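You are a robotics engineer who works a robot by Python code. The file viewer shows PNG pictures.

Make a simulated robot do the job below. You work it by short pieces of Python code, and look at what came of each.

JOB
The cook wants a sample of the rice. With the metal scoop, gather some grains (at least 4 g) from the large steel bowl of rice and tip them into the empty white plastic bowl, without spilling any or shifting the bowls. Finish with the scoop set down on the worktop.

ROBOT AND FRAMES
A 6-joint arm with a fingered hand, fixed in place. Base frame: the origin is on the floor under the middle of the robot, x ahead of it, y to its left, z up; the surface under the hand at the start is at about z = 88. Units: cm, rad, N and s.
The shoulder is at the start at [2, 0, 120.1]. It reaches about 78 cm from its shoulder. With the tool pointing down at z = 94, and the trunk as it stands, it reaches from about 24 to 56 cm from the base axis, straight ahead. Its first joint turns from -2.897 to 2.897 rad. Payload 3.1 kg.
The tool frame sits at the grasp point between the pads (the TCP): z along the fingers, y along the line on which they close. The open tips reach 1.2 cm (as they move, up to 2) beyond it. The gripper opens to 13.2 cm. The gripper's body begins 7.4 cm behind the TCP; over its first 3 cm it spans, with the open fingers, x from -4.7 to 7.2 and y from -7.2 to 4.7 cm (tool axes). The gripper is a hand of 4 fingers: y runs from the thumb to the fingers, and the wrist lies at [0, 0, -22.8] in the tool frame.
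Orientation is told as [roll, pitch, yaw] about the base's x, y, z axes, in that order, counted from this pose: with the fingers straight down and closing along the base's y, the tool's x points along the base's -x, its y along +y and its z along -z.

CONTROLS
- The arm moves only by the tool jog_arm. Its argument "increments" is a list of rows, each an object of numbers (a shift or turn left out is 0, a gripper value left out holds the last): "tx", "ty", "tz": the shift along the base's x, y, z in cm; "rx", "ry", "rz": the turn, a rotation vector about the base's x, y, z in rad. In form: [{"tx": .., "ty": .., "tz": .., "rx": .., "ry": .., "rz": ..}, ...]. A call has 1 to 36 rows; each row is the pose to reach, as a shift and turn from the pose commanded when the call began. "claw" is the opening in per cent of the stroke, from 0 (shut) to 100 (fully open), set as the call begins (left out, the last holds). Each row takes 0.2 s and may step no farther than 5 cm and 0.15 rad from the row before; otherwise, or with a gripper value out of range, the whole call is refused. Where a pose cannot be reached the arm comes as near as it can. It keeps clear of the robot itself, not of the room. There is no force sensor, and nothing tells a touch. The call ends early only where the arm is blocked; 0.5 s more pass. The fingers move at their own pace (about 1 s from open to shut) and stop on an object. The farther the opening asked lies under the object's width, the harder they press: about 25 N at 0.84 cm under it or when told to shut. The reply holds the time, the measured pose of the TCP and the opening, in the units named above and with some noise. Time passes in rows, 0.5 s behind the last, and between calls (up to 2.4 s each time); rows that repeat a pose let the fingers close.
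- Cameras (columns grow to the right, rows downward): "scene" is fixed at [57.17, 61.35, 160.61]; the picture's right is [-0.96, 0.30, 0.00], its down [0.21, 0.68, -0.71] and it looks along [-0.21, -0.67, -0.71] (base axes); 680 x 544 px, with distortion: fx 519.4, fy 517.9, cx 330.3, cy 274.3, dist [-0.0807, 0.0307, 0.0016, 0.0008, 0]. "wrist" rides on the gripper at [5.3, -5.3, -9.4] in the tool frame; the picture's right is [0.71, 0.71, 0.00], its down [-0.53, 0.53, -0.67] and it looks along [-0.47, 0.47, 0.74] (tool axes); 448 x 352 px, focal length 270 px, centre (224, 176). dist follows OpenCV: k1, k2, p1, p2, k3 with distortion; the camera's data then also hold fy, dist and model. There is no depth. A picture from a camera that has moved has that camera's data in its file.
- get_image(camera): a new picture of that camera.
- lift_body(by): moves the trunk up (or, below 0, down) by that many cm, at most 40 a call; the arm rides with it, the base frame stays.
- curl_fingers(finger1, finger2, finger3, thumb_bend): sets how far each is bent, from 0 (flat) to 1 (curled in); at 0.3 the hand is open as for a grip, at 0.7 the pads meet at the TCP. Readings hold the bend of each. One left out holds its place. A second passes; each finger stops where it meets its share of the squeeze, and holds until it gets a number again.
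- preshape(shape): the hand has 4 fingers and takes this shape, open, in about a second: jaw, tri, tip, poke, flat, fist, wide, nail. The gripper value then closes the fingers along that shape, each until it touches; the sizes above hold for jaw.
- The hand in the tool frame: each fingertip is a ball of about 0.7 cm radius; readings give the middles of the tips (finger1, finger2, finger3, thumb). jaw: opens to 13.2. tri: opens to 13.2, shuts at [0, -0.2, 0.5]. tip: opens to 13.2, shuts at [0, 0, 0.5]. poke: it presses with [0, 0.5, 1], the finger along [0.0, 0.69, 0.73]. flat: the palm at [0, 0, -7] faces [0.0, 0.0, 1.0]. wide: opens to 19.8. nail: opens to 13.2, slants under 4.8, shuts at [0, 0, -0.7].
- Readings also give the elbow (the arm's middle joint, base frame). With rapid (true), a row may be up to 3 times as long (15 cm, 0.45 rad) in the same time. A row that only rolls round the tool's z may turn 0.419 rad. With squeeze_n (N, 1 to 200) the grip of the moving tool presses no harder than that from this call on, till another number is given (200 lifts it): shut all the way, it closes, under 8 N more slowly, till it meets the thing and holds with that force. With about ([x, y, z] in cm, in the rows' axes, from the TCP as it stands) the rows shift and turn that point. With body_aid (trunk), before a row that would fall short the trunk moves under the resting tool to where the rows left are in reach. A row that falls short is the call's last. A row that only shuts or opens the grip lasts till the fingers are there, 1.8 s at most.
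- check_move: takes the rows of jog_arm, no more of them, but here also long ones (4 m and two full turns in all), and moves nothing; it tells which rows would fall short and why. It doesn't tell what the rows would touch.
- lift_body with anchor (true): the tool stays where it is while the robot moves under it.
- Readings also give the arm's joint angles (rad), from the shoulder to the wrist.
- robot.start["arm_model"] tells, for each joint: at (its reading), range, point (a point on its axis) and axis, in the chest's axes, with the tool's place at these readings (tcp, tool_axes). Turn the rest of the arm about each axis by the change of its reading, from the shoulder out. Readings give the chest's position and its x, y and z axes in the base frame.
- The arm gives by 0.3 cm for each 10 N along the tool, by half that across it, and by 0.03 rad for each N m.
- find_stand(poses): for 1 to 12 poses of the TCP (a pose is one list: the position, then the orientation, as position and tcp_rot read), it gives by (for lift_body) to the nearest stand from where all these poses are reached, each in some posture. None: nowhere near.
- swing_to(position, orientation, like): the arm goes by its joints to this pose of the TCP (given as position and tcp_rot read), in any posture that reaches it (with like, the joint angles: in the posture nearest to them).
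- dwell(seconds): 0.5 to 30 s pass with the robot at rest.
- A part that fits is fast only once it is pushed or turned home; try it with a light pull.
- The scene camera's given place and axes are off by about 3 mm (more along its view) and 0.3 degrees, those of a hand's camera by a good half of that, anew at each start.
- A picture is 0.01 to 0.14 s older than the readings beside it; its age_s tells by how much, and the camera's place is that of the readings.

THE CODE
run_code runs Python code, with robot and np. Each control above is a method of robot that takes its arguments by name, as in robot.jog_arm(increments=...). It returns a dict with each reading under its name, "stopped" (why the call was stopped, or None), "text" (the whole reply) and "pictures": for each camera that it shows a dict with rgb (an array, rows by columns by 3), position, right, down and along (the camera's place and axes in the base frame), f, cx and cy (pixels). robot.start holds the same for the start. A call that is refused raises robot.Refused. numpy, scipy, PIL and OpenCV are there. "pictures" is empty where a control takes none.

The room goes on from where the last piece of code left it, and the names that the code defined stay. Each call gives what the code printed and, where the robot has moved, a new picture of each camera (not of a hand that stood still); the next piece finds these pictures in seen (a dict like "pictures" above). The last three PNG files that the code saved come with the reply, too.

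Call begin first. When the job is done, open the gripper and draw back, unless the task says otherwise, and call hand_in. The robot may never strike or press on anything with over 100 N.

Request:
begin()

```text
The code runs in /workdir/runs/start0.
time_s: 0.0
position: [39.91, 2.59, 110.2]
tcp_rot: [-0.003, 0.003, 0.001]
grip_width: 13.21
shape: jaw
bend: [0.3, 0.3, 0.3, 0.3]
fingertips: [[7.18, 0.04, 0.56], [0.01, 7.16, 0.47], [-7.17, -0.01, 0.44], [0.07, -7.28, 0.51]]
joint angles: [-0.065, 0.367, 0.0, 1.761, 0.0, 1.014, -1.506]
elbow: [14.97, 0.94, 144.3]
trunk travel left (down, up): [-32.5, 6.1]
chest position: [0.23, 0.16, 119.93]
chest axes: [[1.0, 0.0, -0.0011], [0.0, 1.0, -0.0008], [0.0011, 0.0008, 1.0]]
at 0 s; pictures: scene, wrist
```

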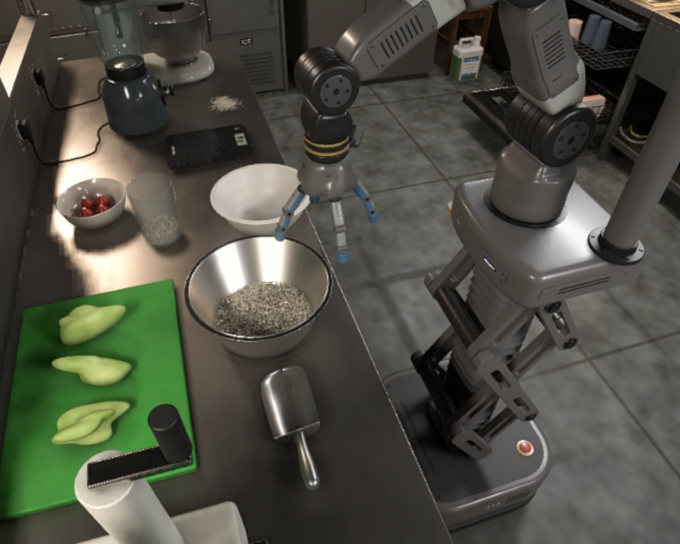

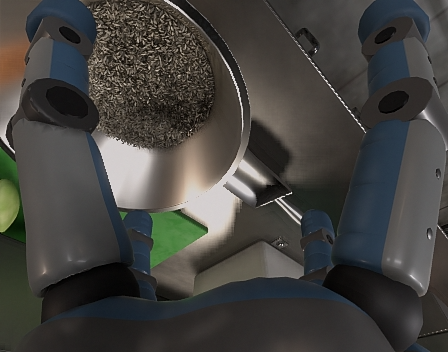

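```python
import cv2, json
from PIL import Image
s=robot.start
print(s.keys())
for k,v in s.items():
    if k!='pictures': print(k, v)
for c,p in s['pictures'].items():
    print(c,{k:(v if k!='rgb' else v.shape) for k,v in p.items()})
def save(name,rgb,box=None,scale=2):
    if box is not None:
        x0,y0,x1,y1=box; rgb=rgb[y0:y1,x0:x1]
    im=cv2.resize(rgb,None,fx=scale,fy=scale,interpolation=cv2.INTER_CUBIC)
    Image.fromarray(im).save(name)
save('a.png',s['pictures']['scene']['rgb'],(160,140,400,510),3)
save('b.png',s['pictures']['wrist']['rgb'],None,2.5)
```

```text
dict_keys(['stopped', 'text', 'time_s', 'position', 'tcp_rot', 'grip_width', 'shape', 'bend', 'fingertips', 'joint angles', 'elbow', 'trunk travel left (down, up)', 'chest position', 'chest axes', 'pictures', 'arm_model'])
stopped None
text time_s: 0.0
position: [39.91, 2.59, 110.2]
tcp_rot: [-0.003, 0.003, 0.001]
grip_width: 13.21
shape: jaw
bend: [0.3, 0.3, 0.3, 0.3]
fingertips: [[7.18, 0.04, 0.56], [0.01, 7.16, 0.47], [-7.17, -0.01, 0.44], [0.07, -7.28, 0.51]]
joint angles: [-0.065, 0.367, 0.0, 1.761, 0.0, 1.014, -1.506]
elbow: [14.97, 0.94, 144.3]
trunk travel left (down, up): [-32.5, 6.1]
chest position: [0.23, 0.16, 119.93]
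chest axes: [[1.0, 0.0, -0.0011], [0.0, 1.0, -0.0008], [0.0011, 0.0008, 1.0]]
time_s 0.0
position [39.91, 2.59, 110.2]
tcp_rot [-0.003, 0.003, 0.001]
grip_width 13.21
shape jaw
bend [0.3, 0.3, 0.3, 0.3]
fingertips [[7.18, 0.04, 0.56], [0.01, 7.16, 0.47], [-7.17, -0.01, 0.44], [0.07, -7.28, 0.51]]
joint angles [-0.065, 0.367, 0.0, 1.761, 0.0, 1.014, -1.506]
elbow [14.97, 0.94, 144.3]
trunk travel left (down, up) [-32.5, 6.1]
chest position [0.23, 0.16, 119.93]
chest axes [[1.0, 0.0, -0.0011], [0.0, 1.0, -0.0008], [0.0011, 0.0008, 1.0]]
arm_model {'at': [-0.06388, 0.36687, 0.0, 1.76104, -0.00017, 1.01369, -1.50674], 'range': [[-2.86234, 2.86234], [-1.46608, 2.05949], [0.0, 0.0], [0.03491, 2.56563], [-2.86234, 2.86234], [-2.00713, 2.00713], [-3.00197, 3.00197]], 'point': [[1.89, -0.08, -15.04], [1.87, -0.09, 0.07], [4.82, 0.09, 7.77], [14.81, 0.71, 24.52], [23.91, 1.3, 22.81], [39.49, 2.3, 13.11], [39.5, 2.31, 6.11]], 'axis': [[0.001, 0.0008, -1.0], [-0.0638, 0.998, 0.0007], [0.0, 0.0, 0.0], [-0.0638, 0.998, 0.0007], [0.8476, 0.0546, -0.5278], [-0.0639, 0.998, 0.0006], [0.001, 0.0007, -1.0]], 'slides': [False, False, False, False, False, False, False], 'tcp': [39.52, 2.32, -9.68], 'tool_axes': [[-1.0, 0.0001, -0.001], [0.0001, 1.0, 0.0007], [0.001, 0.0007, -1.0]]}
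scene {'position': array([ 57.17,  61.35, 160.61]), 'right': array([-0.9554,  0.2952,  0.    ]), 'down': array([ 0.209 ,  0.6764, -0.7062]), 'along': array([-0.2085, -0.6748, -0.708 ]), 'f': 519.4, 'cx': 330.3, 'cy': 274.3, 'fy': 517.9, 'dist': array([-0.0807,  0.0307,  0.0016,  0.0008,  0.    ]), 'model': 'radial', 'age_s': 0.045, 'rgb': (544, 680, 3)}
wrist {'position': array([ 34.52,  -2.86, 119.43]), 'right': array([-7.068e-01,  7.074e-01, -5.000e-04]), 'down': array([0.5269, 0.527 , 0.6669]), 'along': array([ 0.4719,  0.4712, -0.7452]), 'f': 270.1, 'cx': 224.0, 'cy': 176.0, 'age_s': 0.035, 'rgb': (352, 448, 3)}
at 0 s; pictures: a.png, b.png
```

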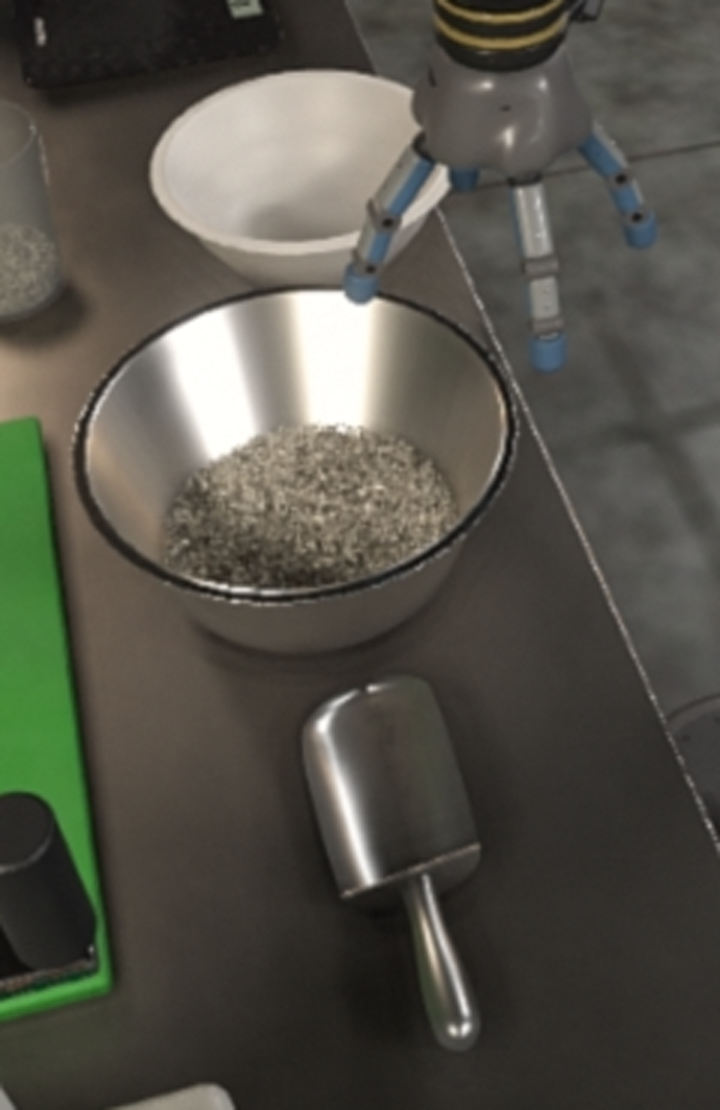

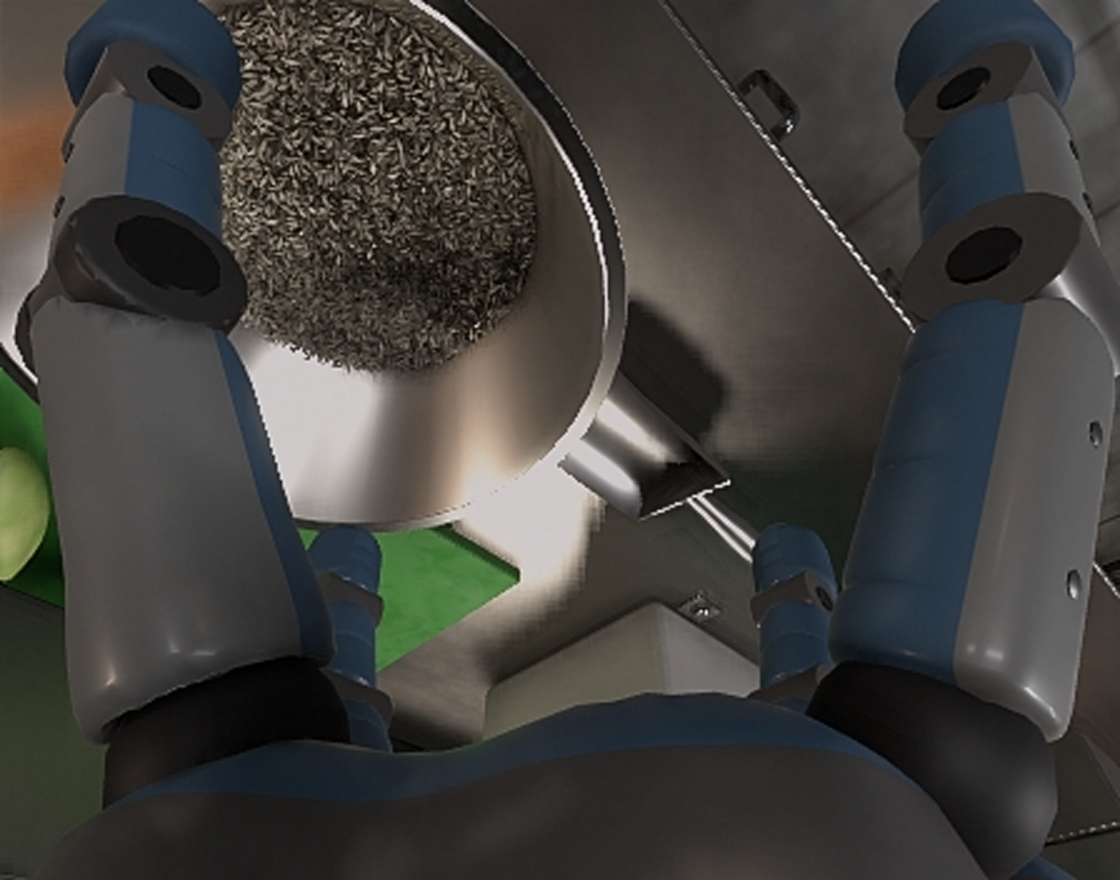

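```python
from scipy.spatial.transform import Rotation as Rot
def K_of(p): return np.array([[p['f'],0,p['cx']],[0,p.get('fy',p['f']),p['cy']],[0,0,1.]])
def Rc(p): return np.array([p['right'],p['down'],p['along']],float)
def ray(p,u,v):
    d=np.array(p.get('dist',np.zeros(5)),float)
    n=cv2.undistortPoints(np.array([[[u,v]]],float),K_of(p),d)[0,0]
    r=Rc(p).T@np.array([n[0],n[1],1.]); return np.array(p['position'],float), r/np.linalg.norm(r)
def onz(p,u,v,z):
    o,r=ray(p,u,v); return o+r*(z-o[2])/r[2]
def proj(p,P):
    P=np.atleast_2d(np.array(P,float)); c=(P-np.array(p['position']))@Rc(p).T
    d=np.array(p.get('dist',np.zeros(5)),float)
    uv,_=cv2.projectPoints(c.reshape(-1,1,3),np.zeros(3),np.zeros(3),K_of(p),d)
    return uv[:,0]
def tri(obs):
    A=np.zeros((3,3));b=np.zeros(3);rs=[]
    for p,u,v in obs:
        o,r=ray(p,u,v);M=np.eye(3)-np.outer(r,r);A+=M;b+=M@o;rs.append((o,M))
    X=np.linalg.solve(A,b); return X,[round(float(np.linalg.norm(M@(X-o))),2) for o,M in rs]
np.set_printoptions(precision=2,suppress=True,linewidth=150)
S0=s['pictures']['scene'];W0=s['pictures']['wrist']
def c3(x,y): return 160+(x+.5)/3-.5,140+(y+.5)/3-.5
def w25(x,y): return (x+.5)/2.5-.5,(y+.5)/2.5-.5
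print('back corner +x',tri([(S0,*c3(342,897)),(W0,*w25(641,518))]))
print('back corner -x',tri([(S0,*c3(480,845)),(W0,*w25(731,484))]))
print('handle root',tri([(S0,*c3(418,880)),(W0,*w25(693,497))]))
print('board corner',tri([(S0,197,466),(W0,*w25(519,574))]))
for z in (88,90,92):
    print(z,'handle end',onz(S0,*c3(460,1035),z),'tip',onz(S0,*c3(372,685),z))
for z in (96,98,100):
    print(z,'steel rim',[onz(S0,*c3(*q),z) for q in [(72,455),(518,430),(300,287),(270,603)]])
    print(z,'white rim',[onz(S0,*c3(*q),z) for q in [(150,170),(310,70),(290,255)]])
```

```text
back corner +x (array([54.34, 24.24, 89.96]), [0.07, 0.07])
back corner -x (array([47.44, 24.27, 91.55]), [0.08, 0.08])
handle root (array([50.54, 24.66, 90.36]), [0.12, 0.12])
board corner (array([66.06, 24.25, 88.15]), [0.04, 0.04])
88 handle end [50.6  31.74 88.  ] tip [49.83 11.09 88.  ]
90 handle end [50.78 32.55 90.  ] tip [50.03 12.48 90.  ]
92 handle end [50.96 33.37 92.  ] tip [50.23 13.86 92.  ]
96 steel rim [array([63.36, -3.71, 96.  ]), array([38.44,  1.91, 96.  ]), array([ 47.89, -14.25,  96.  ]), array([54.51, 10.08, 96.  ])]
96 white rim [array([ 55.37, -29.67,  96.  ]), array([ 42.15, -38.67,  96.  ]), array([ 47.87, -17.59,  96.  ])]
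98 steel rim [array([63.16, -1.7 , 98.  ]), array([39.02,  3.75, 98.  ]), array([ 48.18, -11.91,  98.  ]), array([54.6 , 11.66, 98.  ])]
98 white rim [array([ 55.43, -26.86,  98.  ]), array([ 42.61, -35.58,  98.  ]), array([ 48.16, -15.14,  98.  ])]
100 steel rim [array([ 62.97,   0.32, 100.  ]), array([ 39.6 ,   5.59, 100.  ]), array([ 48.47,  -9.57, 100.  ]), array([ 54.68,  13.25, 100.  ])]
100 white rim [array([ 55.49, -24.04, 100.  ]), array([ 43.08, -32.48, 100.  ]), array([ 48.45, -12.7 , 100.  ])]
at 0 s; pictures: none, as the robot has not moved
```

```python
R0=np.diag([-1.,1.,-1.])
def Rtool(rpy): return Rot.from_euler('xyz',rpy).as_matrix()@R0
def rpy_of(R): return Rot.from_matrix(R@R0.T).as_euler('xyz')
cmd={'p':np.array([39.91,2.59,110.2]),'R':Rtool([0,0,0])}
last=s
def show(r):
    print({k:r[k] for k in ('time_s','stopped','position','tcp_rot','grip_width','joint angles','bend') if k in r})
def rows_to(poses,p0=None,R0_=None):
    p0=cmd['p'] if p0 is None else p0; Rr=cmd['R'] if R0_ is None else R0_
    out=[]
    for p,R in poses:
        d=p-p0; rv=Rot.from_matrix(R@Rr.T).as_rotvec()
        out.append(dict(tx=float(d[0]),ty=float(d[1]),tz=float(d[2]),rx=float(rv[0]),ry=float(rv[1]),rz=float(rv[2])))
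    return out
def interp(p0,Ra,p1,Rb,step=2.5,astep=0.08,smooth=True):
    rv=Rot.from_matrix(Rb@Ra.T).as_rotvec()
    n=int(max(1,np.ceil(np.linalg.norm(p1-p0)/step),np.ceil(np.linalg.norm(rv)/astep)))
    ts=np.arange(1,n+1)/n
    if smooth and n>2:
        n=int(np.ceil(n*1.4)); ts=np.arange(1,n+1)/n; ts=0.5-0.5*np.cos(np.pi*ts)
    return [(p0+(p1-p0)*t,Rot.from_rotvec(rv*t).as_matrix()@Ra) for t in ts]
def run(poses,**kw):
    global last
    for i in range(0,len(poses),36):
        ch=poses[i:i+36]
        r=robot.jog_arm(increments=rows_to(ch),**kw); last=r
        cmd['p'],cmd['R']=np.array(ch[-1][0],float),ch[-1][1]
        e=np.linalg.norm(np.array(r['position'])-cmd['p'])
        if r['stopped'] or e>0.8:
            print('!!',r['stopped'],e,r['text']); 
            if r['stopped']:
                cmd['p']=np.array(r['position']);cmd['R']=Rtool(r['tcp_rot']);break
    show(r); return r
def goto(p,R=None,step=2.5,astep=0.08,**kw):
    R=cmd['R'] if R is None else R
    return run(interp(cmd['p'],cmd['R'],np.array(p,float),R,step,astep),**kw)
r=robot.preshape(shape='wide');show(r);print(r['fingertips'])
r=goto([42,14,110])
print(r['pictures'].keys())
```

```text
{'time_s': 0.9, 'stopped': None, 'position': [39.9, 2.61, 110.19], 'tcp_rot': [-0.003, 0.003, 0.001], 'grip_width': 19.76, 'joint angles': [-0.065, 0.368, 0.0, 1.761, -0.002, 1.014, -1.504], 'bend': [0.0, 0.0, 0.0, 0.03]}
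[[10.22, 0.05, -1.52], [-0.01, 10.23, -1.44], [-10.21, -0.07, -1.5], [-0.01, -10.41, -1.85]]
{'time_s': 3.4, 'stopped': None, 'position': [41.76, 13.89, 110.05], 'tcp_rot': [-0.003, 0.003, 0.001], 'grip_width': 19.76, 'joint angles': [-0.335, 0.513, 0.0, 1.531, 0.0, 1.098, -1.236], 'bend': [0.0, 0.0, 0.0, 0.03]}
dict_keys([])
at 3 s; pictures: scene, wrist
```

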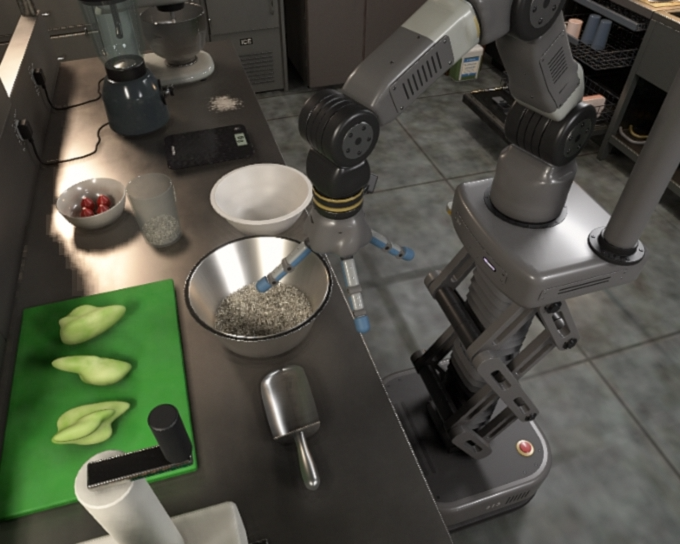

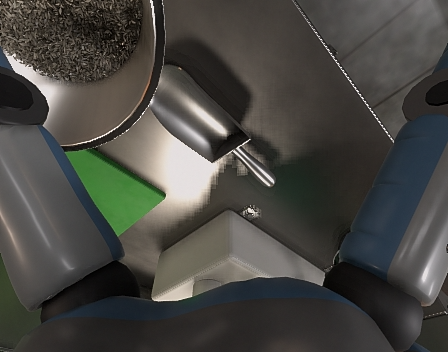

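```python
V={}
V['a']=seen['wrist']; S1=seen['scene']
save('a.png',V['a']['rgb'],(130,40,310,230),5)
r=goto([46,22,101])
V['b']=robot.get_image(camera='wrist')['pictures']['wrist']
save('b.png',V['b']['rgb'],None,2.5)
print(V['b']['position'])
```

```text
{'time_s': 5.6, 'stopped': None, 'position': [45.7, 21.83, 100.98], 'tcp_rot': [-0.003, 0.003, 0.001], 'grip_width': 19.76, 'joint angles': [-0.463, 0.897, 0.0, 1.196, 0.0, 1.051, -1.108], 'bend': [0.0, 0.0, 0.0, 0.03]}
[ 40.32  16.49 110.4 ]
at 6 s; pictures: scene, wrist, a.png, b.png
```

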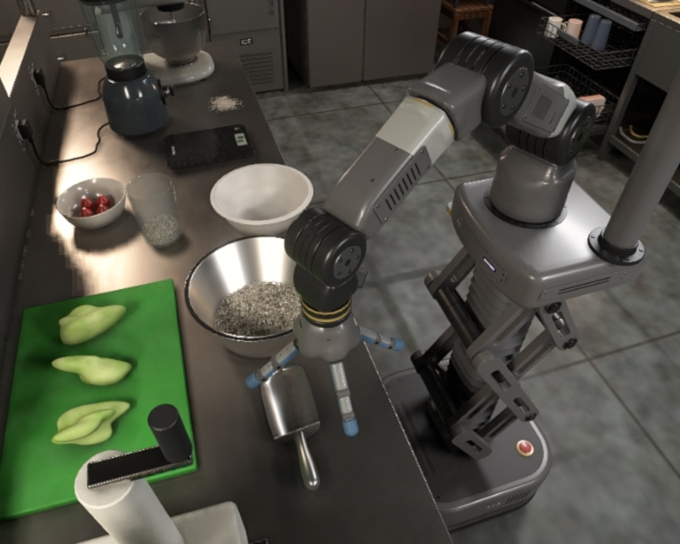

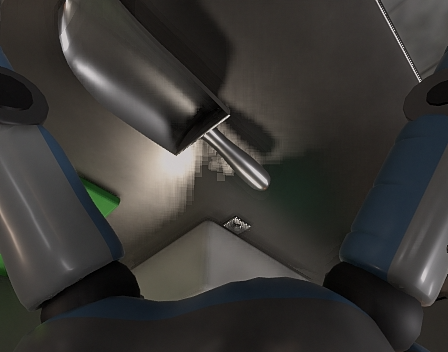

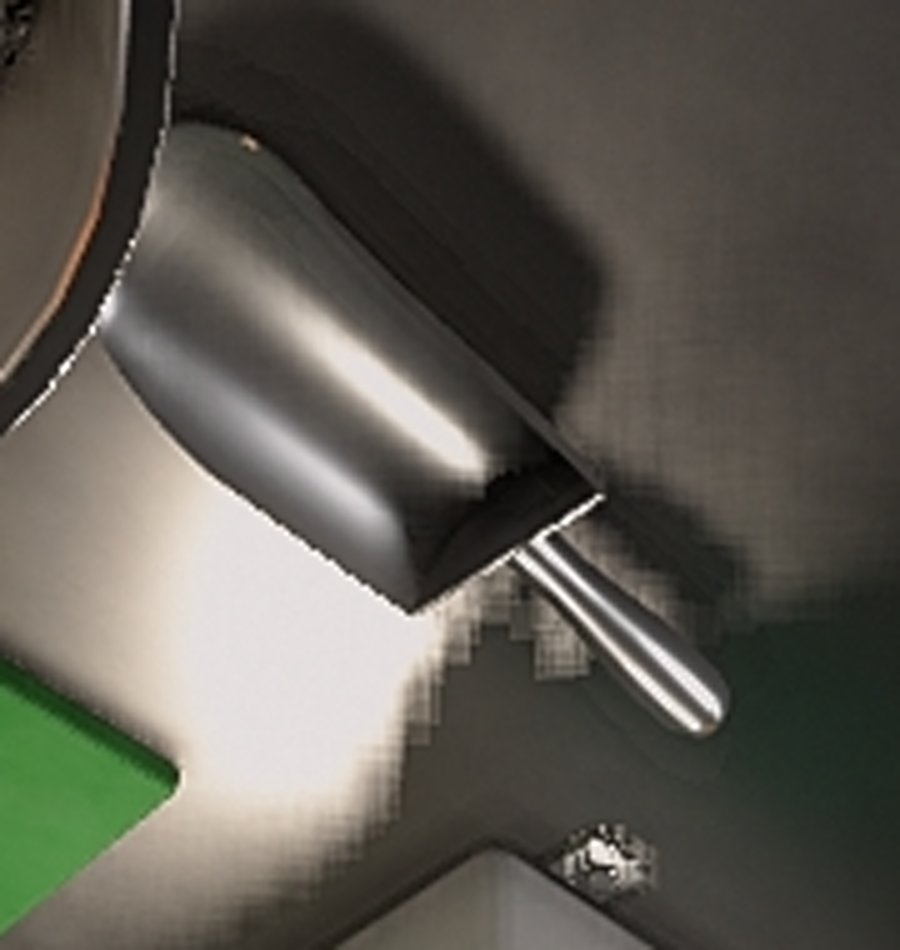

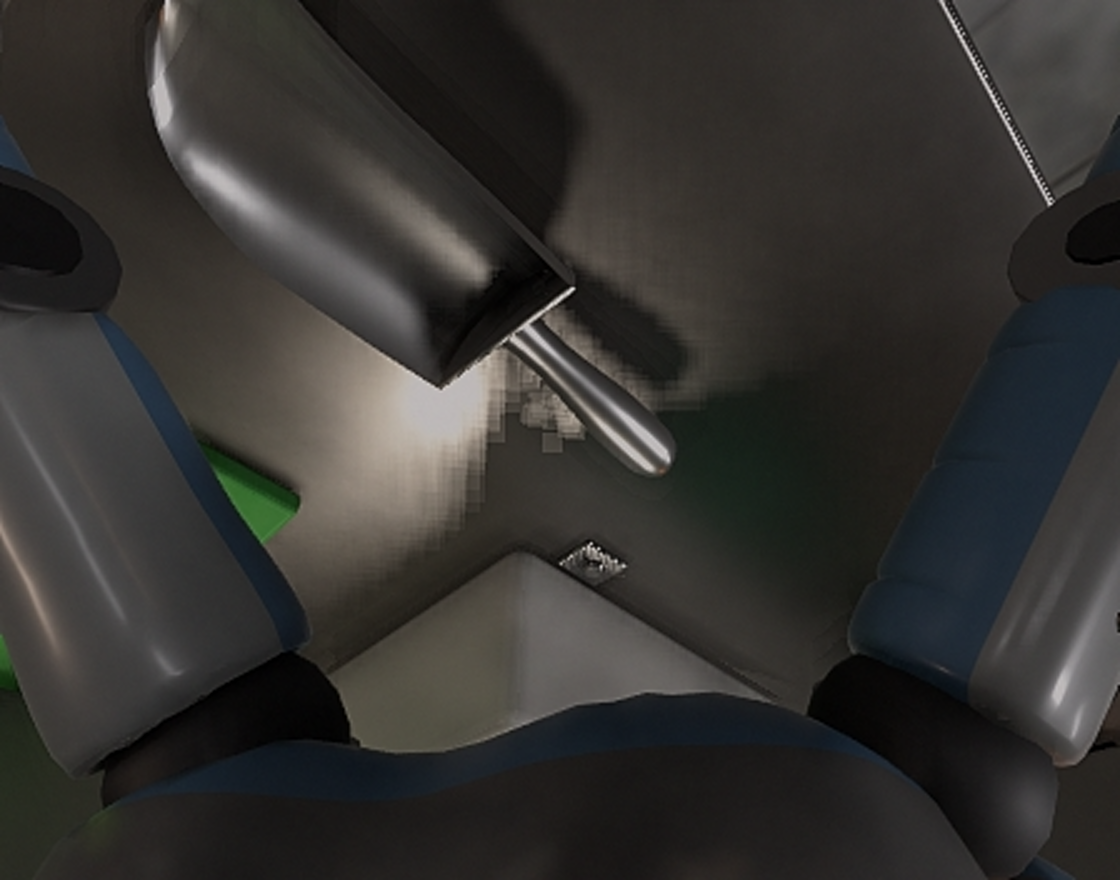

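```python
def a5(x,y): return 130+(x+.5)/5-.5,40+(y+.5)/5-.5
A,B=V['a'],V['b']
print('corner +x',tri([(S0,*c3(342,897)),(W0,*w25(641,518)),(A,*a5(412,614)),(B,*w25(441,387))]))
print('corner -x',tri([(S0,*c3(480,845)),(W0,*w25(731,484)),(A,*a5(604,494)),(B,*w25(576,287))]))
print('corner +x (wrist only)',tri([(W0,*w25(641,518)),(A,*a5(412,614)),(B,*w25(441,387))]))
print('corner -x (wrist only)',tri([(W0,*w25(731,484)),(A,*a5(604,494)),(B,*w25(576,287))]))
print('handle end ball',tri([(S0,*c3(459,1026)),(A,*a5(698,704)),(B,*w25(650,450))]))
print('board',tri([(S0,197,466),(W0,*w25(519,574)),(A,*a5(180,775)),(B,*w25(299,497))]))
print('square',tri([(A,*a5(608,862)),(B,*w25(593,562))]))
# table edge: intersect planes
def plane(p,a,b):
    o,r1=ray(p,*a);_,r2=ray(p,*b);n=np.cross(r1,r2);n/=np.linalg.norm(n);return o,n
pl=[plane(S0,c3(440,212),c3(718,845)),plane(B,w25(943,2),w25(1052,203)),plane(W0,w25(668,2),w25(912,330))]
for y in (0,20):
    M=np.array([[n[0],n[2]] for o,n in pl]);b=np.array([n@o-n[1]*y for o,n in pl])
    print(y,np.linalg.lstsq(M,b,rcond=None)[:2],M)
save('a.png',S1['rgb'],(40,380,340,544),4)
```

```text
corner +x (array([54.37, 24.27, 90.04]), [0.05, 0.13, 0.16, 0.08])
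corner -x (array([47.4 , 24.27, 91.54]), [0.05, 0.11, 0.1, 0.12])
corner +x (wrist only) (array([54.34, 24.27, 90.05]), [0.12, 0.16, 0.09])
corner -x (wrist only) (array([47.37, 24.2 , 91.64]), [0.1, 0.11, 0.12])
handle end ball (array([50.75, 32.27, 90.37]), [0.02, 0.22, 0.23])
board (array([65.99, 24.36, 88.13]), [0.09, 0.17, 0.32, 0.25])
square (array([57.12, 35.59, 90.59]), [0.16, 0.16])
0 (array([34.99, 87.4 ]), array([0.05])) [[ 0.96 -0.29]
 [ 0.97 -0.22]
 [ 1.    0.01]]
20 (array([35.13, 88.01]), array([0.])) [[ 0.96 -0.29]
 [ 0.97 -0.22]
 [ 1.    0.01]]
at 6 s; pictures: a.png
```

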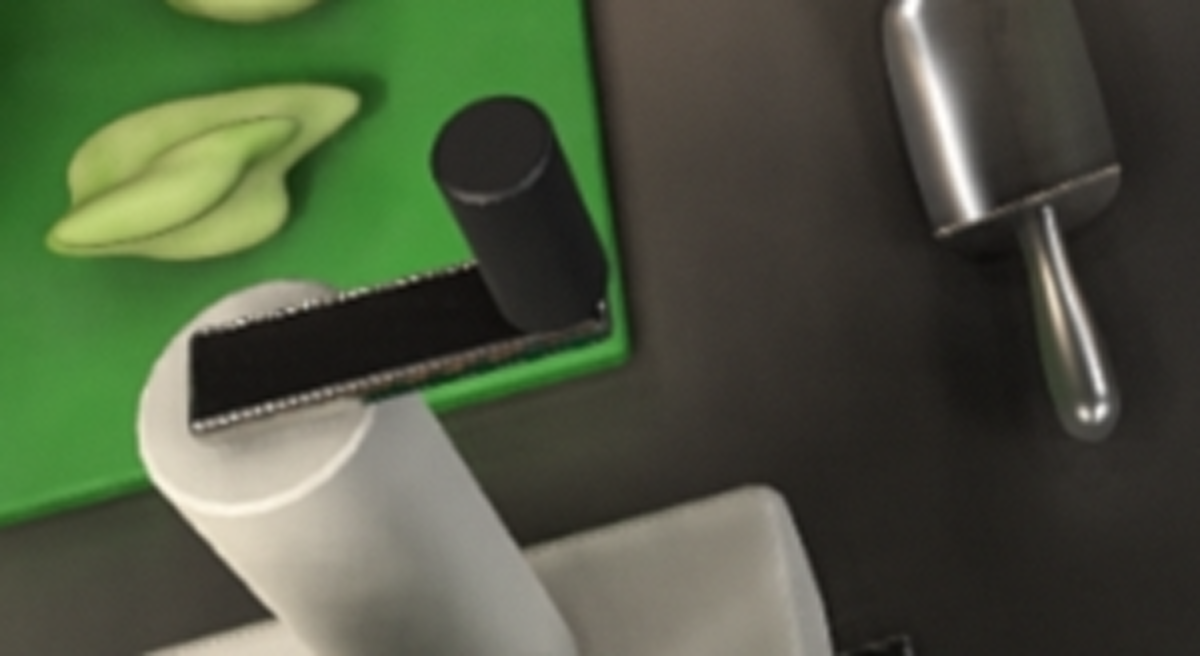

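```python
def snap(name):
    V[name]=robot.get_image(camera='wrist')['pictures']['wrist']; return V[name]
goto([44,22,106])
goto([42,24,106],Rtool([0,0,-1.2]))
save('a.png',snap('c')['rgb'],None,2.5)
goto([42,8,112],Rtool([0,0,-1.2]))
save('b.png',snap('d')['rgb'],None,2.5)
goto([40,-14,112],Rtool([0,0,-1.2]))
save('c.png',snap('e')['rgb'],None,2.5)
```

```text
{'time_s': 7.0, 'stopped': None, 'position': [43.43, 21.69, 106.1], 'tcp_rot': [-0.003, 0.003, 0.001], 'grip_width': 19.75, 'joint angles': [-0.48, 0.738, 0.0, 1.295, 0.0, 1.108, -1.091], 'bend': [0.0, 0.0, 0.0, 0.03]}
{'time_s': 11.4, 'stopped': None, 'position': [41.73, 23.81, 106.21], 'tcp_rot': [-0.006, -0.004, -1.194], 'grip_width': 19.67, 'joint angles': [-0.539, 0.721, 0.0, 1.326, -0.002, 1.1, 0.166], 'bend': [0.0, 0.0, 0.0, 0.03]}
{'time_s': 13.7, 'stopped': None, 'position': [41.56, 7.96, 112.21], 'tcp_rot': [-0.004, -0.004, -1.194], 'grip_width': 19.62, 'joint angles': [-0.194, 0.424, 0.0, 1.59, -0.002, 1.129, -0.18], 'bend': [0.0, 0.0, 0.0, 0.03]}
{'time_s': 17.1, 'stopped': None, 'position': [39.74, -14.29, 112.16], 'tcp_rot': [-0.006, -0.004, -1.194], 'grip_width': 19.58, 'joint angles': [0.365, 0.429, 0.0, 1.587, -0.003, 1.127, -0.738], 'bend': [0.0, 0.0, 0.0, 0.03]}
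at 17 s; pictures: scene, wrist, a.png, b.png, c.png
```

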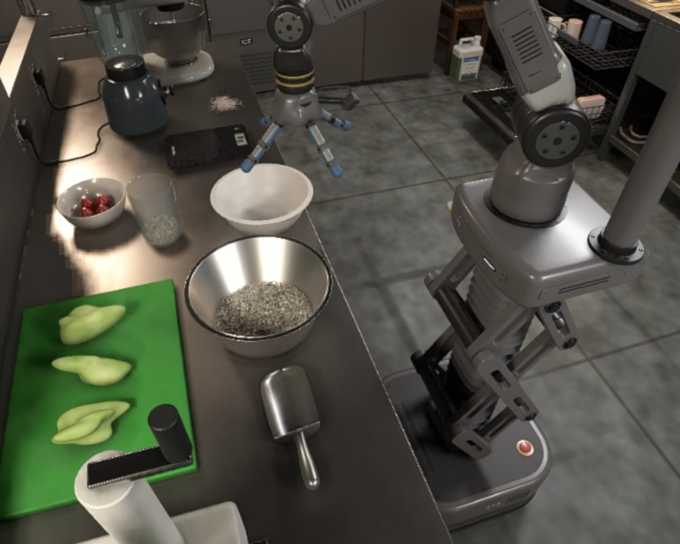

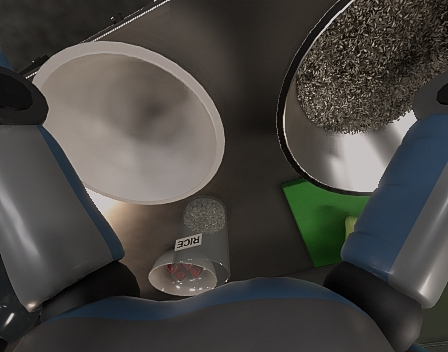

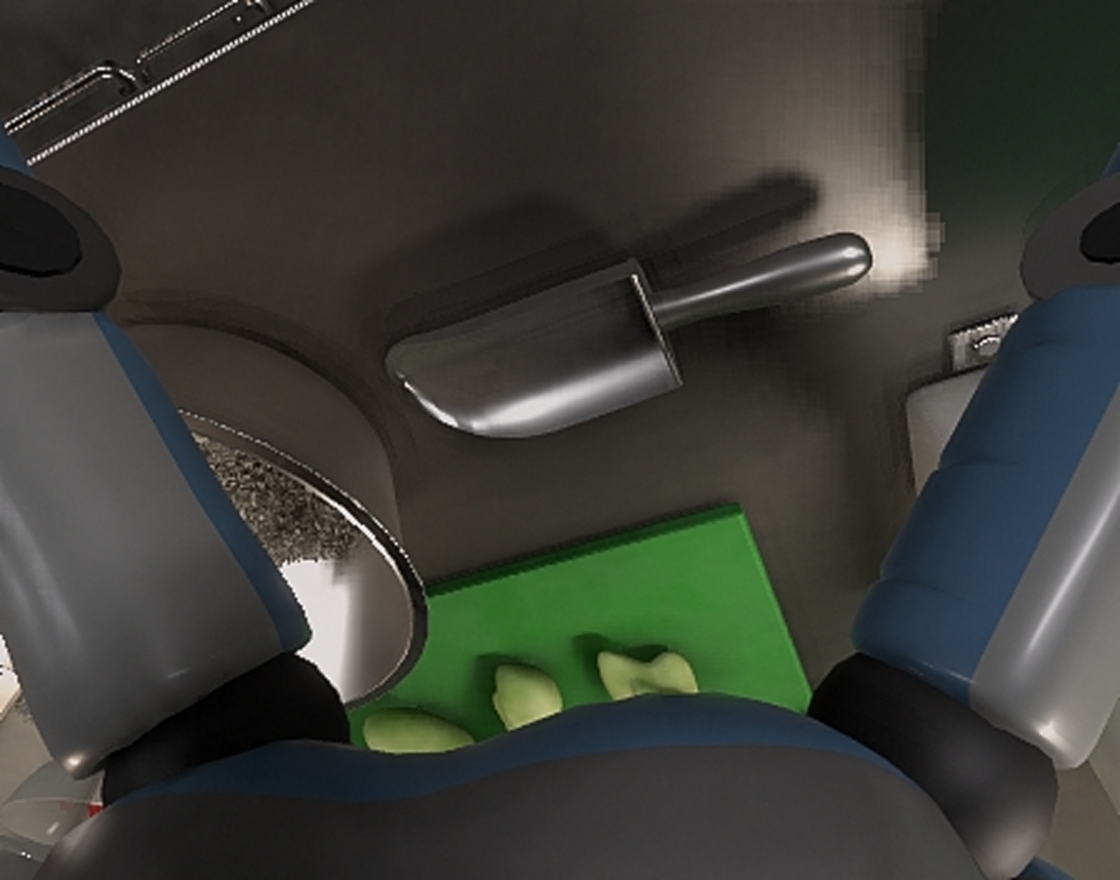

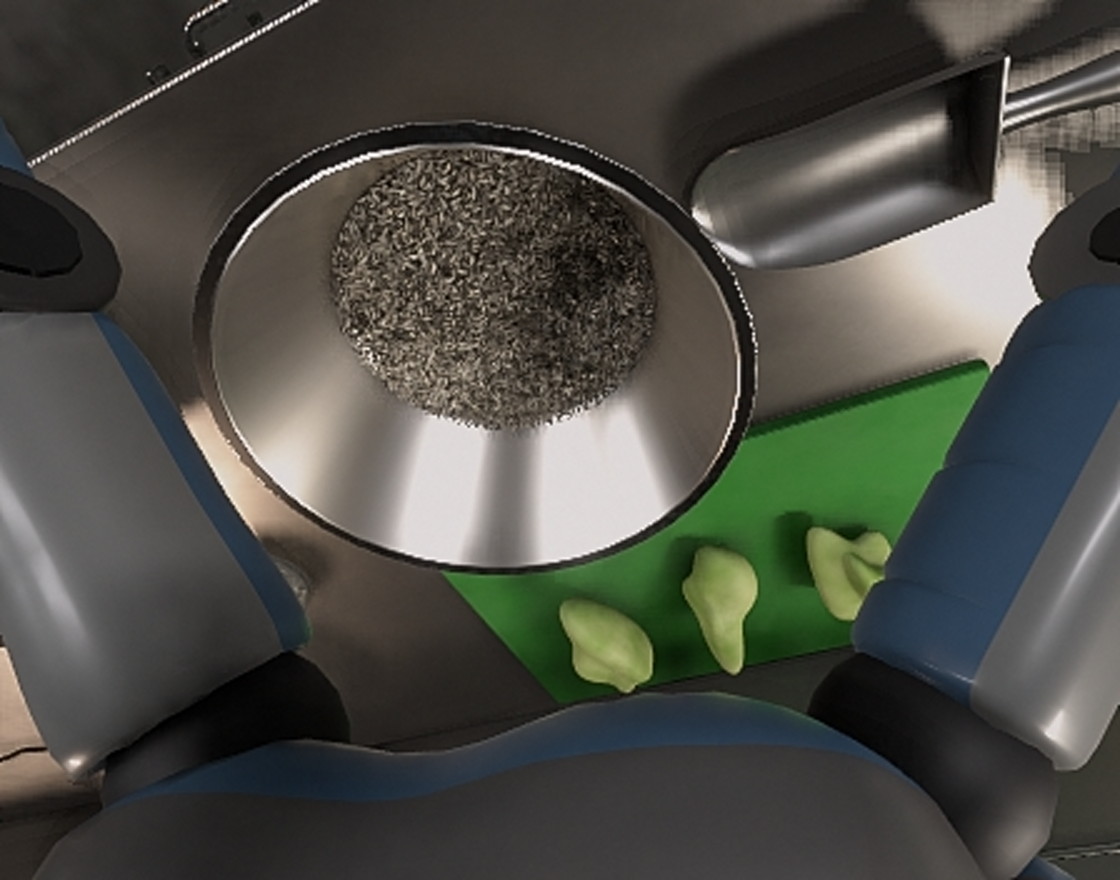

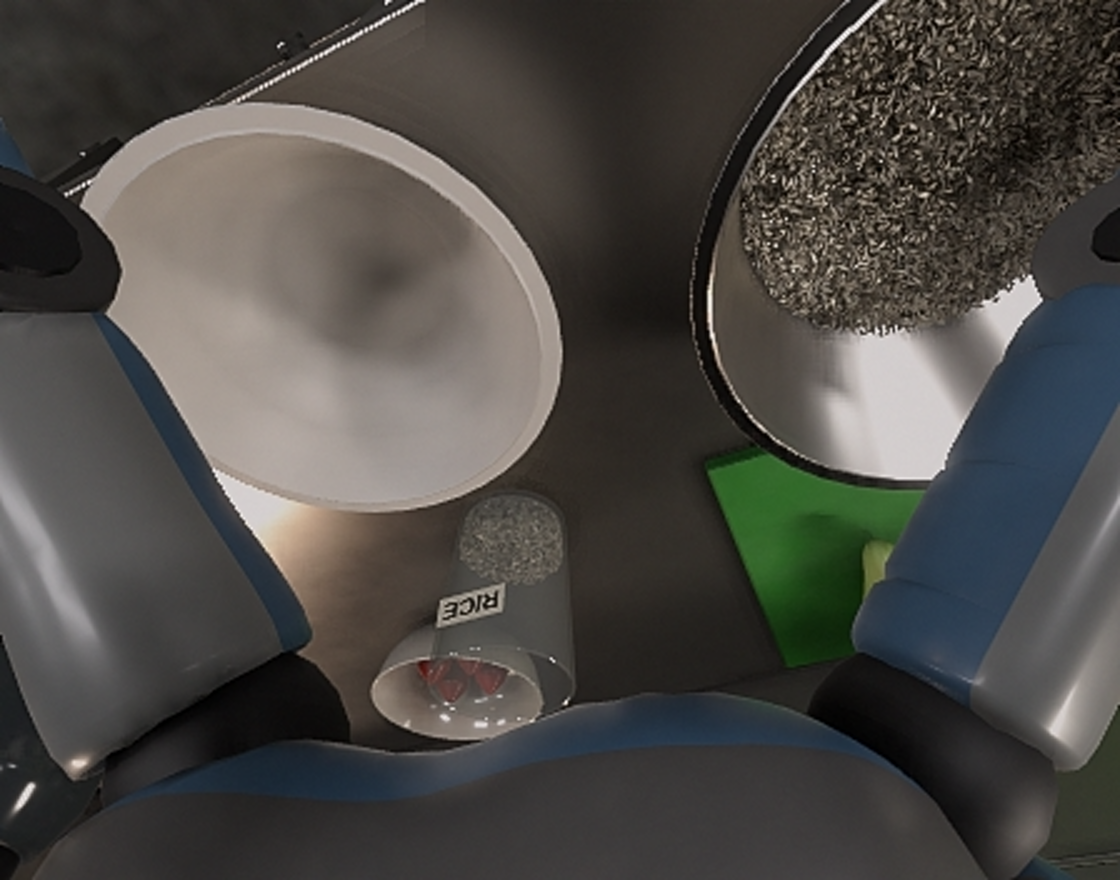

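```python
from scipy.optimize import least_squares
C,D,E=V['c'],V['d'],V['e']
def fitcircle(obs,x0):
    def res(x):
        out=[]
        for p,pts in obs:
            for q in pts:
                P=onz(p,*q,x[2]); out.append(np.hypot(P[0]-x[0],P[1]-x[1])-x[3])
        return out
    o=least_squares(res,x0); return o.x,np.round(o.fun,2)
w=lambda L:[w25(*q) for q in L]
c=lambda L:[c3(*q) for q in L]
steel_outer=[(D,w([(193,340),(230,220),(330,143),(470,120),(600,150),(700,222),(757,350),(720,475),(620,552),(500,573),(350,540),(240,455)])),
 (S0,c([(72,455),(518,430),(300,286),(270,604),(130,560),(450,540),(150,330),(470,338)])),
 (E,w([(690,300),(720,180),(800,48),(720,410),(800,467),(900,489)])),
 (W0,w([(627,290),(600,165),(520,45),(600,415),(500,495),(360,530)]))]
print('steel outer',fitcircle(steel_outer,[51,0,98,12]))
steel_inner=[(D,w([(213,340),(250,228),(340,168),(470,150),(600,176),(690,240),(736,350),(708,465),(500,565),(250,450)])),
 (E,w([(713,300),(740,190),(820,55),(740,400),(900,480)]))]
print('steel inner',fitcircle(steel_inner,[51,0,98,12]))
rice=[(D,w([(331,270),(345,205),(385,160),(345,340),(410,405),(510,430),(600,405),(650,330),(655,270),(635,205)])),
 (E,w([(742,210),(760,280),(810,322),(880,335),(960,318),(1020,280)])),
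 (W0,w([(538,230),(520,140),(490,85),(510,300),(450,355),(380,372),(300,352)])),
 (S0,c([(165,530),(200,470),(260,435),(330,425),(400,440),(450,485)]))]
print('rice',fitcircle(rice,[51,0,91,8]))
white=[(E,w([(563,350),(540,265),(470,180),(370,122),(250,102),(150,125),(90,185),(540,430),(470,492),(380,512),(280,497)])),
 (S1,[(210.5,197),(313.5,188),(262,163.5),(260,225.5)])]
print('white',fitcircle(white,[48,-26,97,10]))
save('a.png',S1['rgb'],(180,140,350,380),5)
```

```text
steel outer (array([50.88, -0.39, 97.52, 12.36]), array([-0.1 , -0.08,  0.01,  0.08,  0.19,  0.24,  0.2 ,  0.12,  0.14, -0.14, -0.24, -0.19,  0.1 ,  0.2 ,  0.13, -0.05, -0.14, -0.31,  0.44,  0.02,
       -0.02, -0.15, -0.03,  0.13, -0.1 ,  0.05, -0.1 , -0.  ,  0.03,  0.09, -0.41, -0.14]))
steel inner (array([50.91, -0.27, 97.51, 11.61]), array([-0.03,  0.07, -0.07, -0.18,  0.07,  0.19, -0.04, -0.13, -0.11,  0.04, -0.05, -0.12,  0.15, -0.  ,  0.2 ]))
rice (array([50.8 , -0.32, 88.87,  8.88]), array([-0.15,  0.17,  0.33, -0.02, -0.05, -0.  ,  0.3 ,  0.01,  0.14,  0.55, -0.22, -0.1 , -0.06,  0.05,  0.21, -0.04, -0.24, -0.22, -0.04, -0.54,
       -0.3 ,  0.03, -0.09, -0.04,  0.  ,  0.01, -0.03,  0.15,  0.18]))
white (array([ 44.69, -28.4 ,  95.63,  10.82]), array([ 0.01, -0.02, -0.06, -0.09, -0.13, -0.07, -0.14, -0.08,  0.02,  0.05, -0.01, -0.18,  0.26,  0.16,  0.28]))
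at 17 s; pictures: a.png
```

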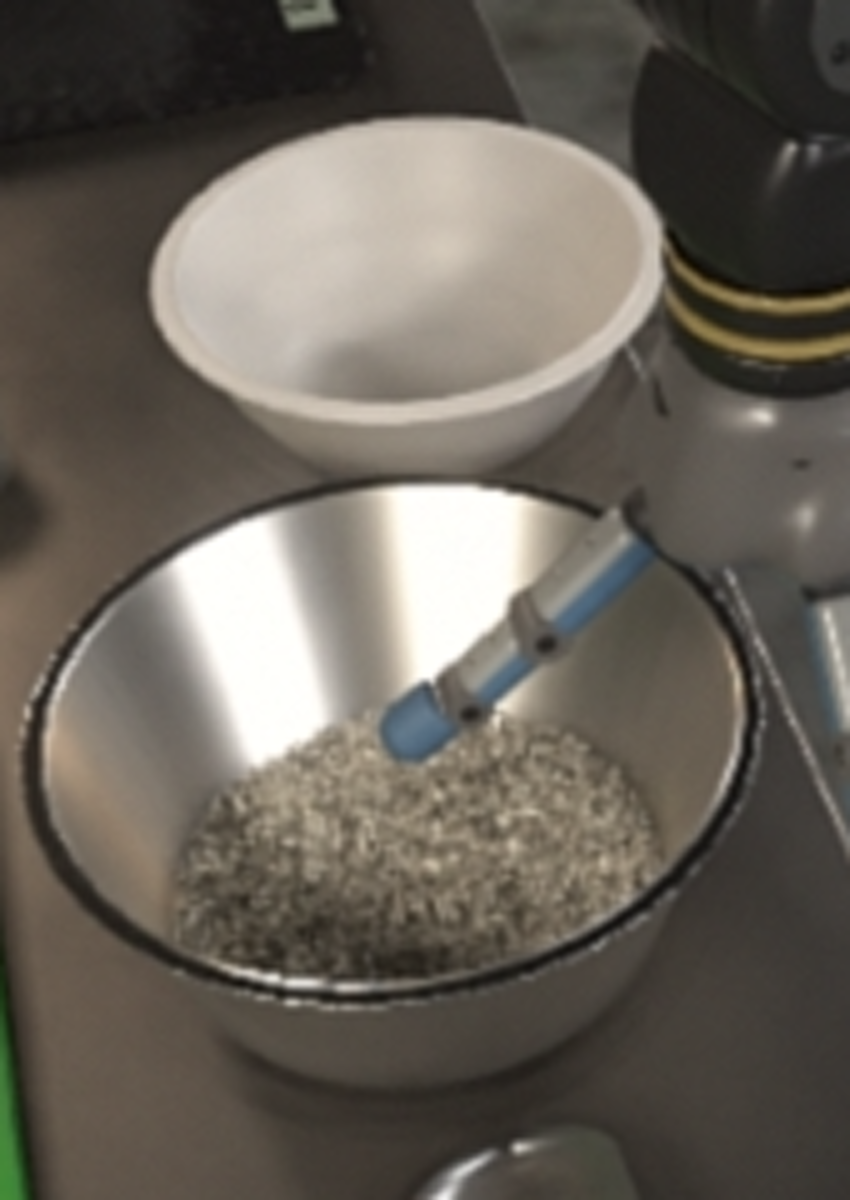

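```python
goto([46,2,110],Rtool([0,0,-1.2]))
save('a.png',snap('f')['rgb'],None,2.5)
goto([49,6,110],Rtool([0,0,-2.356]))
save('b.png',snap('g')['rgb'],None,2.5)
print(robot.find_stand(poses=[[50.6,29,90.2]+list(rpy_of(Rot.from_rotvec([0,-0.21,0]).as_matrix()@Rtool([0,0,-2.356])))]))
goto([48,22,106],Rot.from_rotvec([0,-0.21,0]).as_matrix()@Rtool([0,0,-2.356]))
save('c.png',snap('h')['rgb'],None,2.5)
```

```text
{'time_s': 19.5, 'stopped': None, 'position': [45.56, 1.89, 110.43], 'tcp_rot': [-0.006, -0.004, -1.194], 'grip_width': 19.58, 'joint angles': [-0.044, 0.569, 0.0, 1.428, -0.003, 1.148, -0.33], 'bend': [0.0, 0.0, 0.0, 0.03]}
{'time_s': 24.0, 'stopped': None, 'position': [48.63, 5.86, 110.13], 'tcp_rot': [0.0, -0.001, -2.356], 'grip_width': 19.58, 'joint angles': [-0.124, 0.702, 0.0, 1.21, -0.002, 1.23, 0.911], 'bend': [0.0, 0.0, 0.0, 0.03]}
{'stopped': None, 'text': 'by: None', 'by': None, 'pictures': {}}
{'time_s': 27.0, 'stopped': None, 'position': [47.69, 21.86, 106.1], 'tcp_rot': [0.15, 0.144, -2.344], 'grip_width': 19.58, 'joint angles': [-0.487, 0.728, 0.0, 1.335, -0.124, 0.897, 1.34], 'bend': [0.0, 0.0, 0.0, 0.03]}
at 27 s; pictures: scene, wrist, a.png, b.png, c.png
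```

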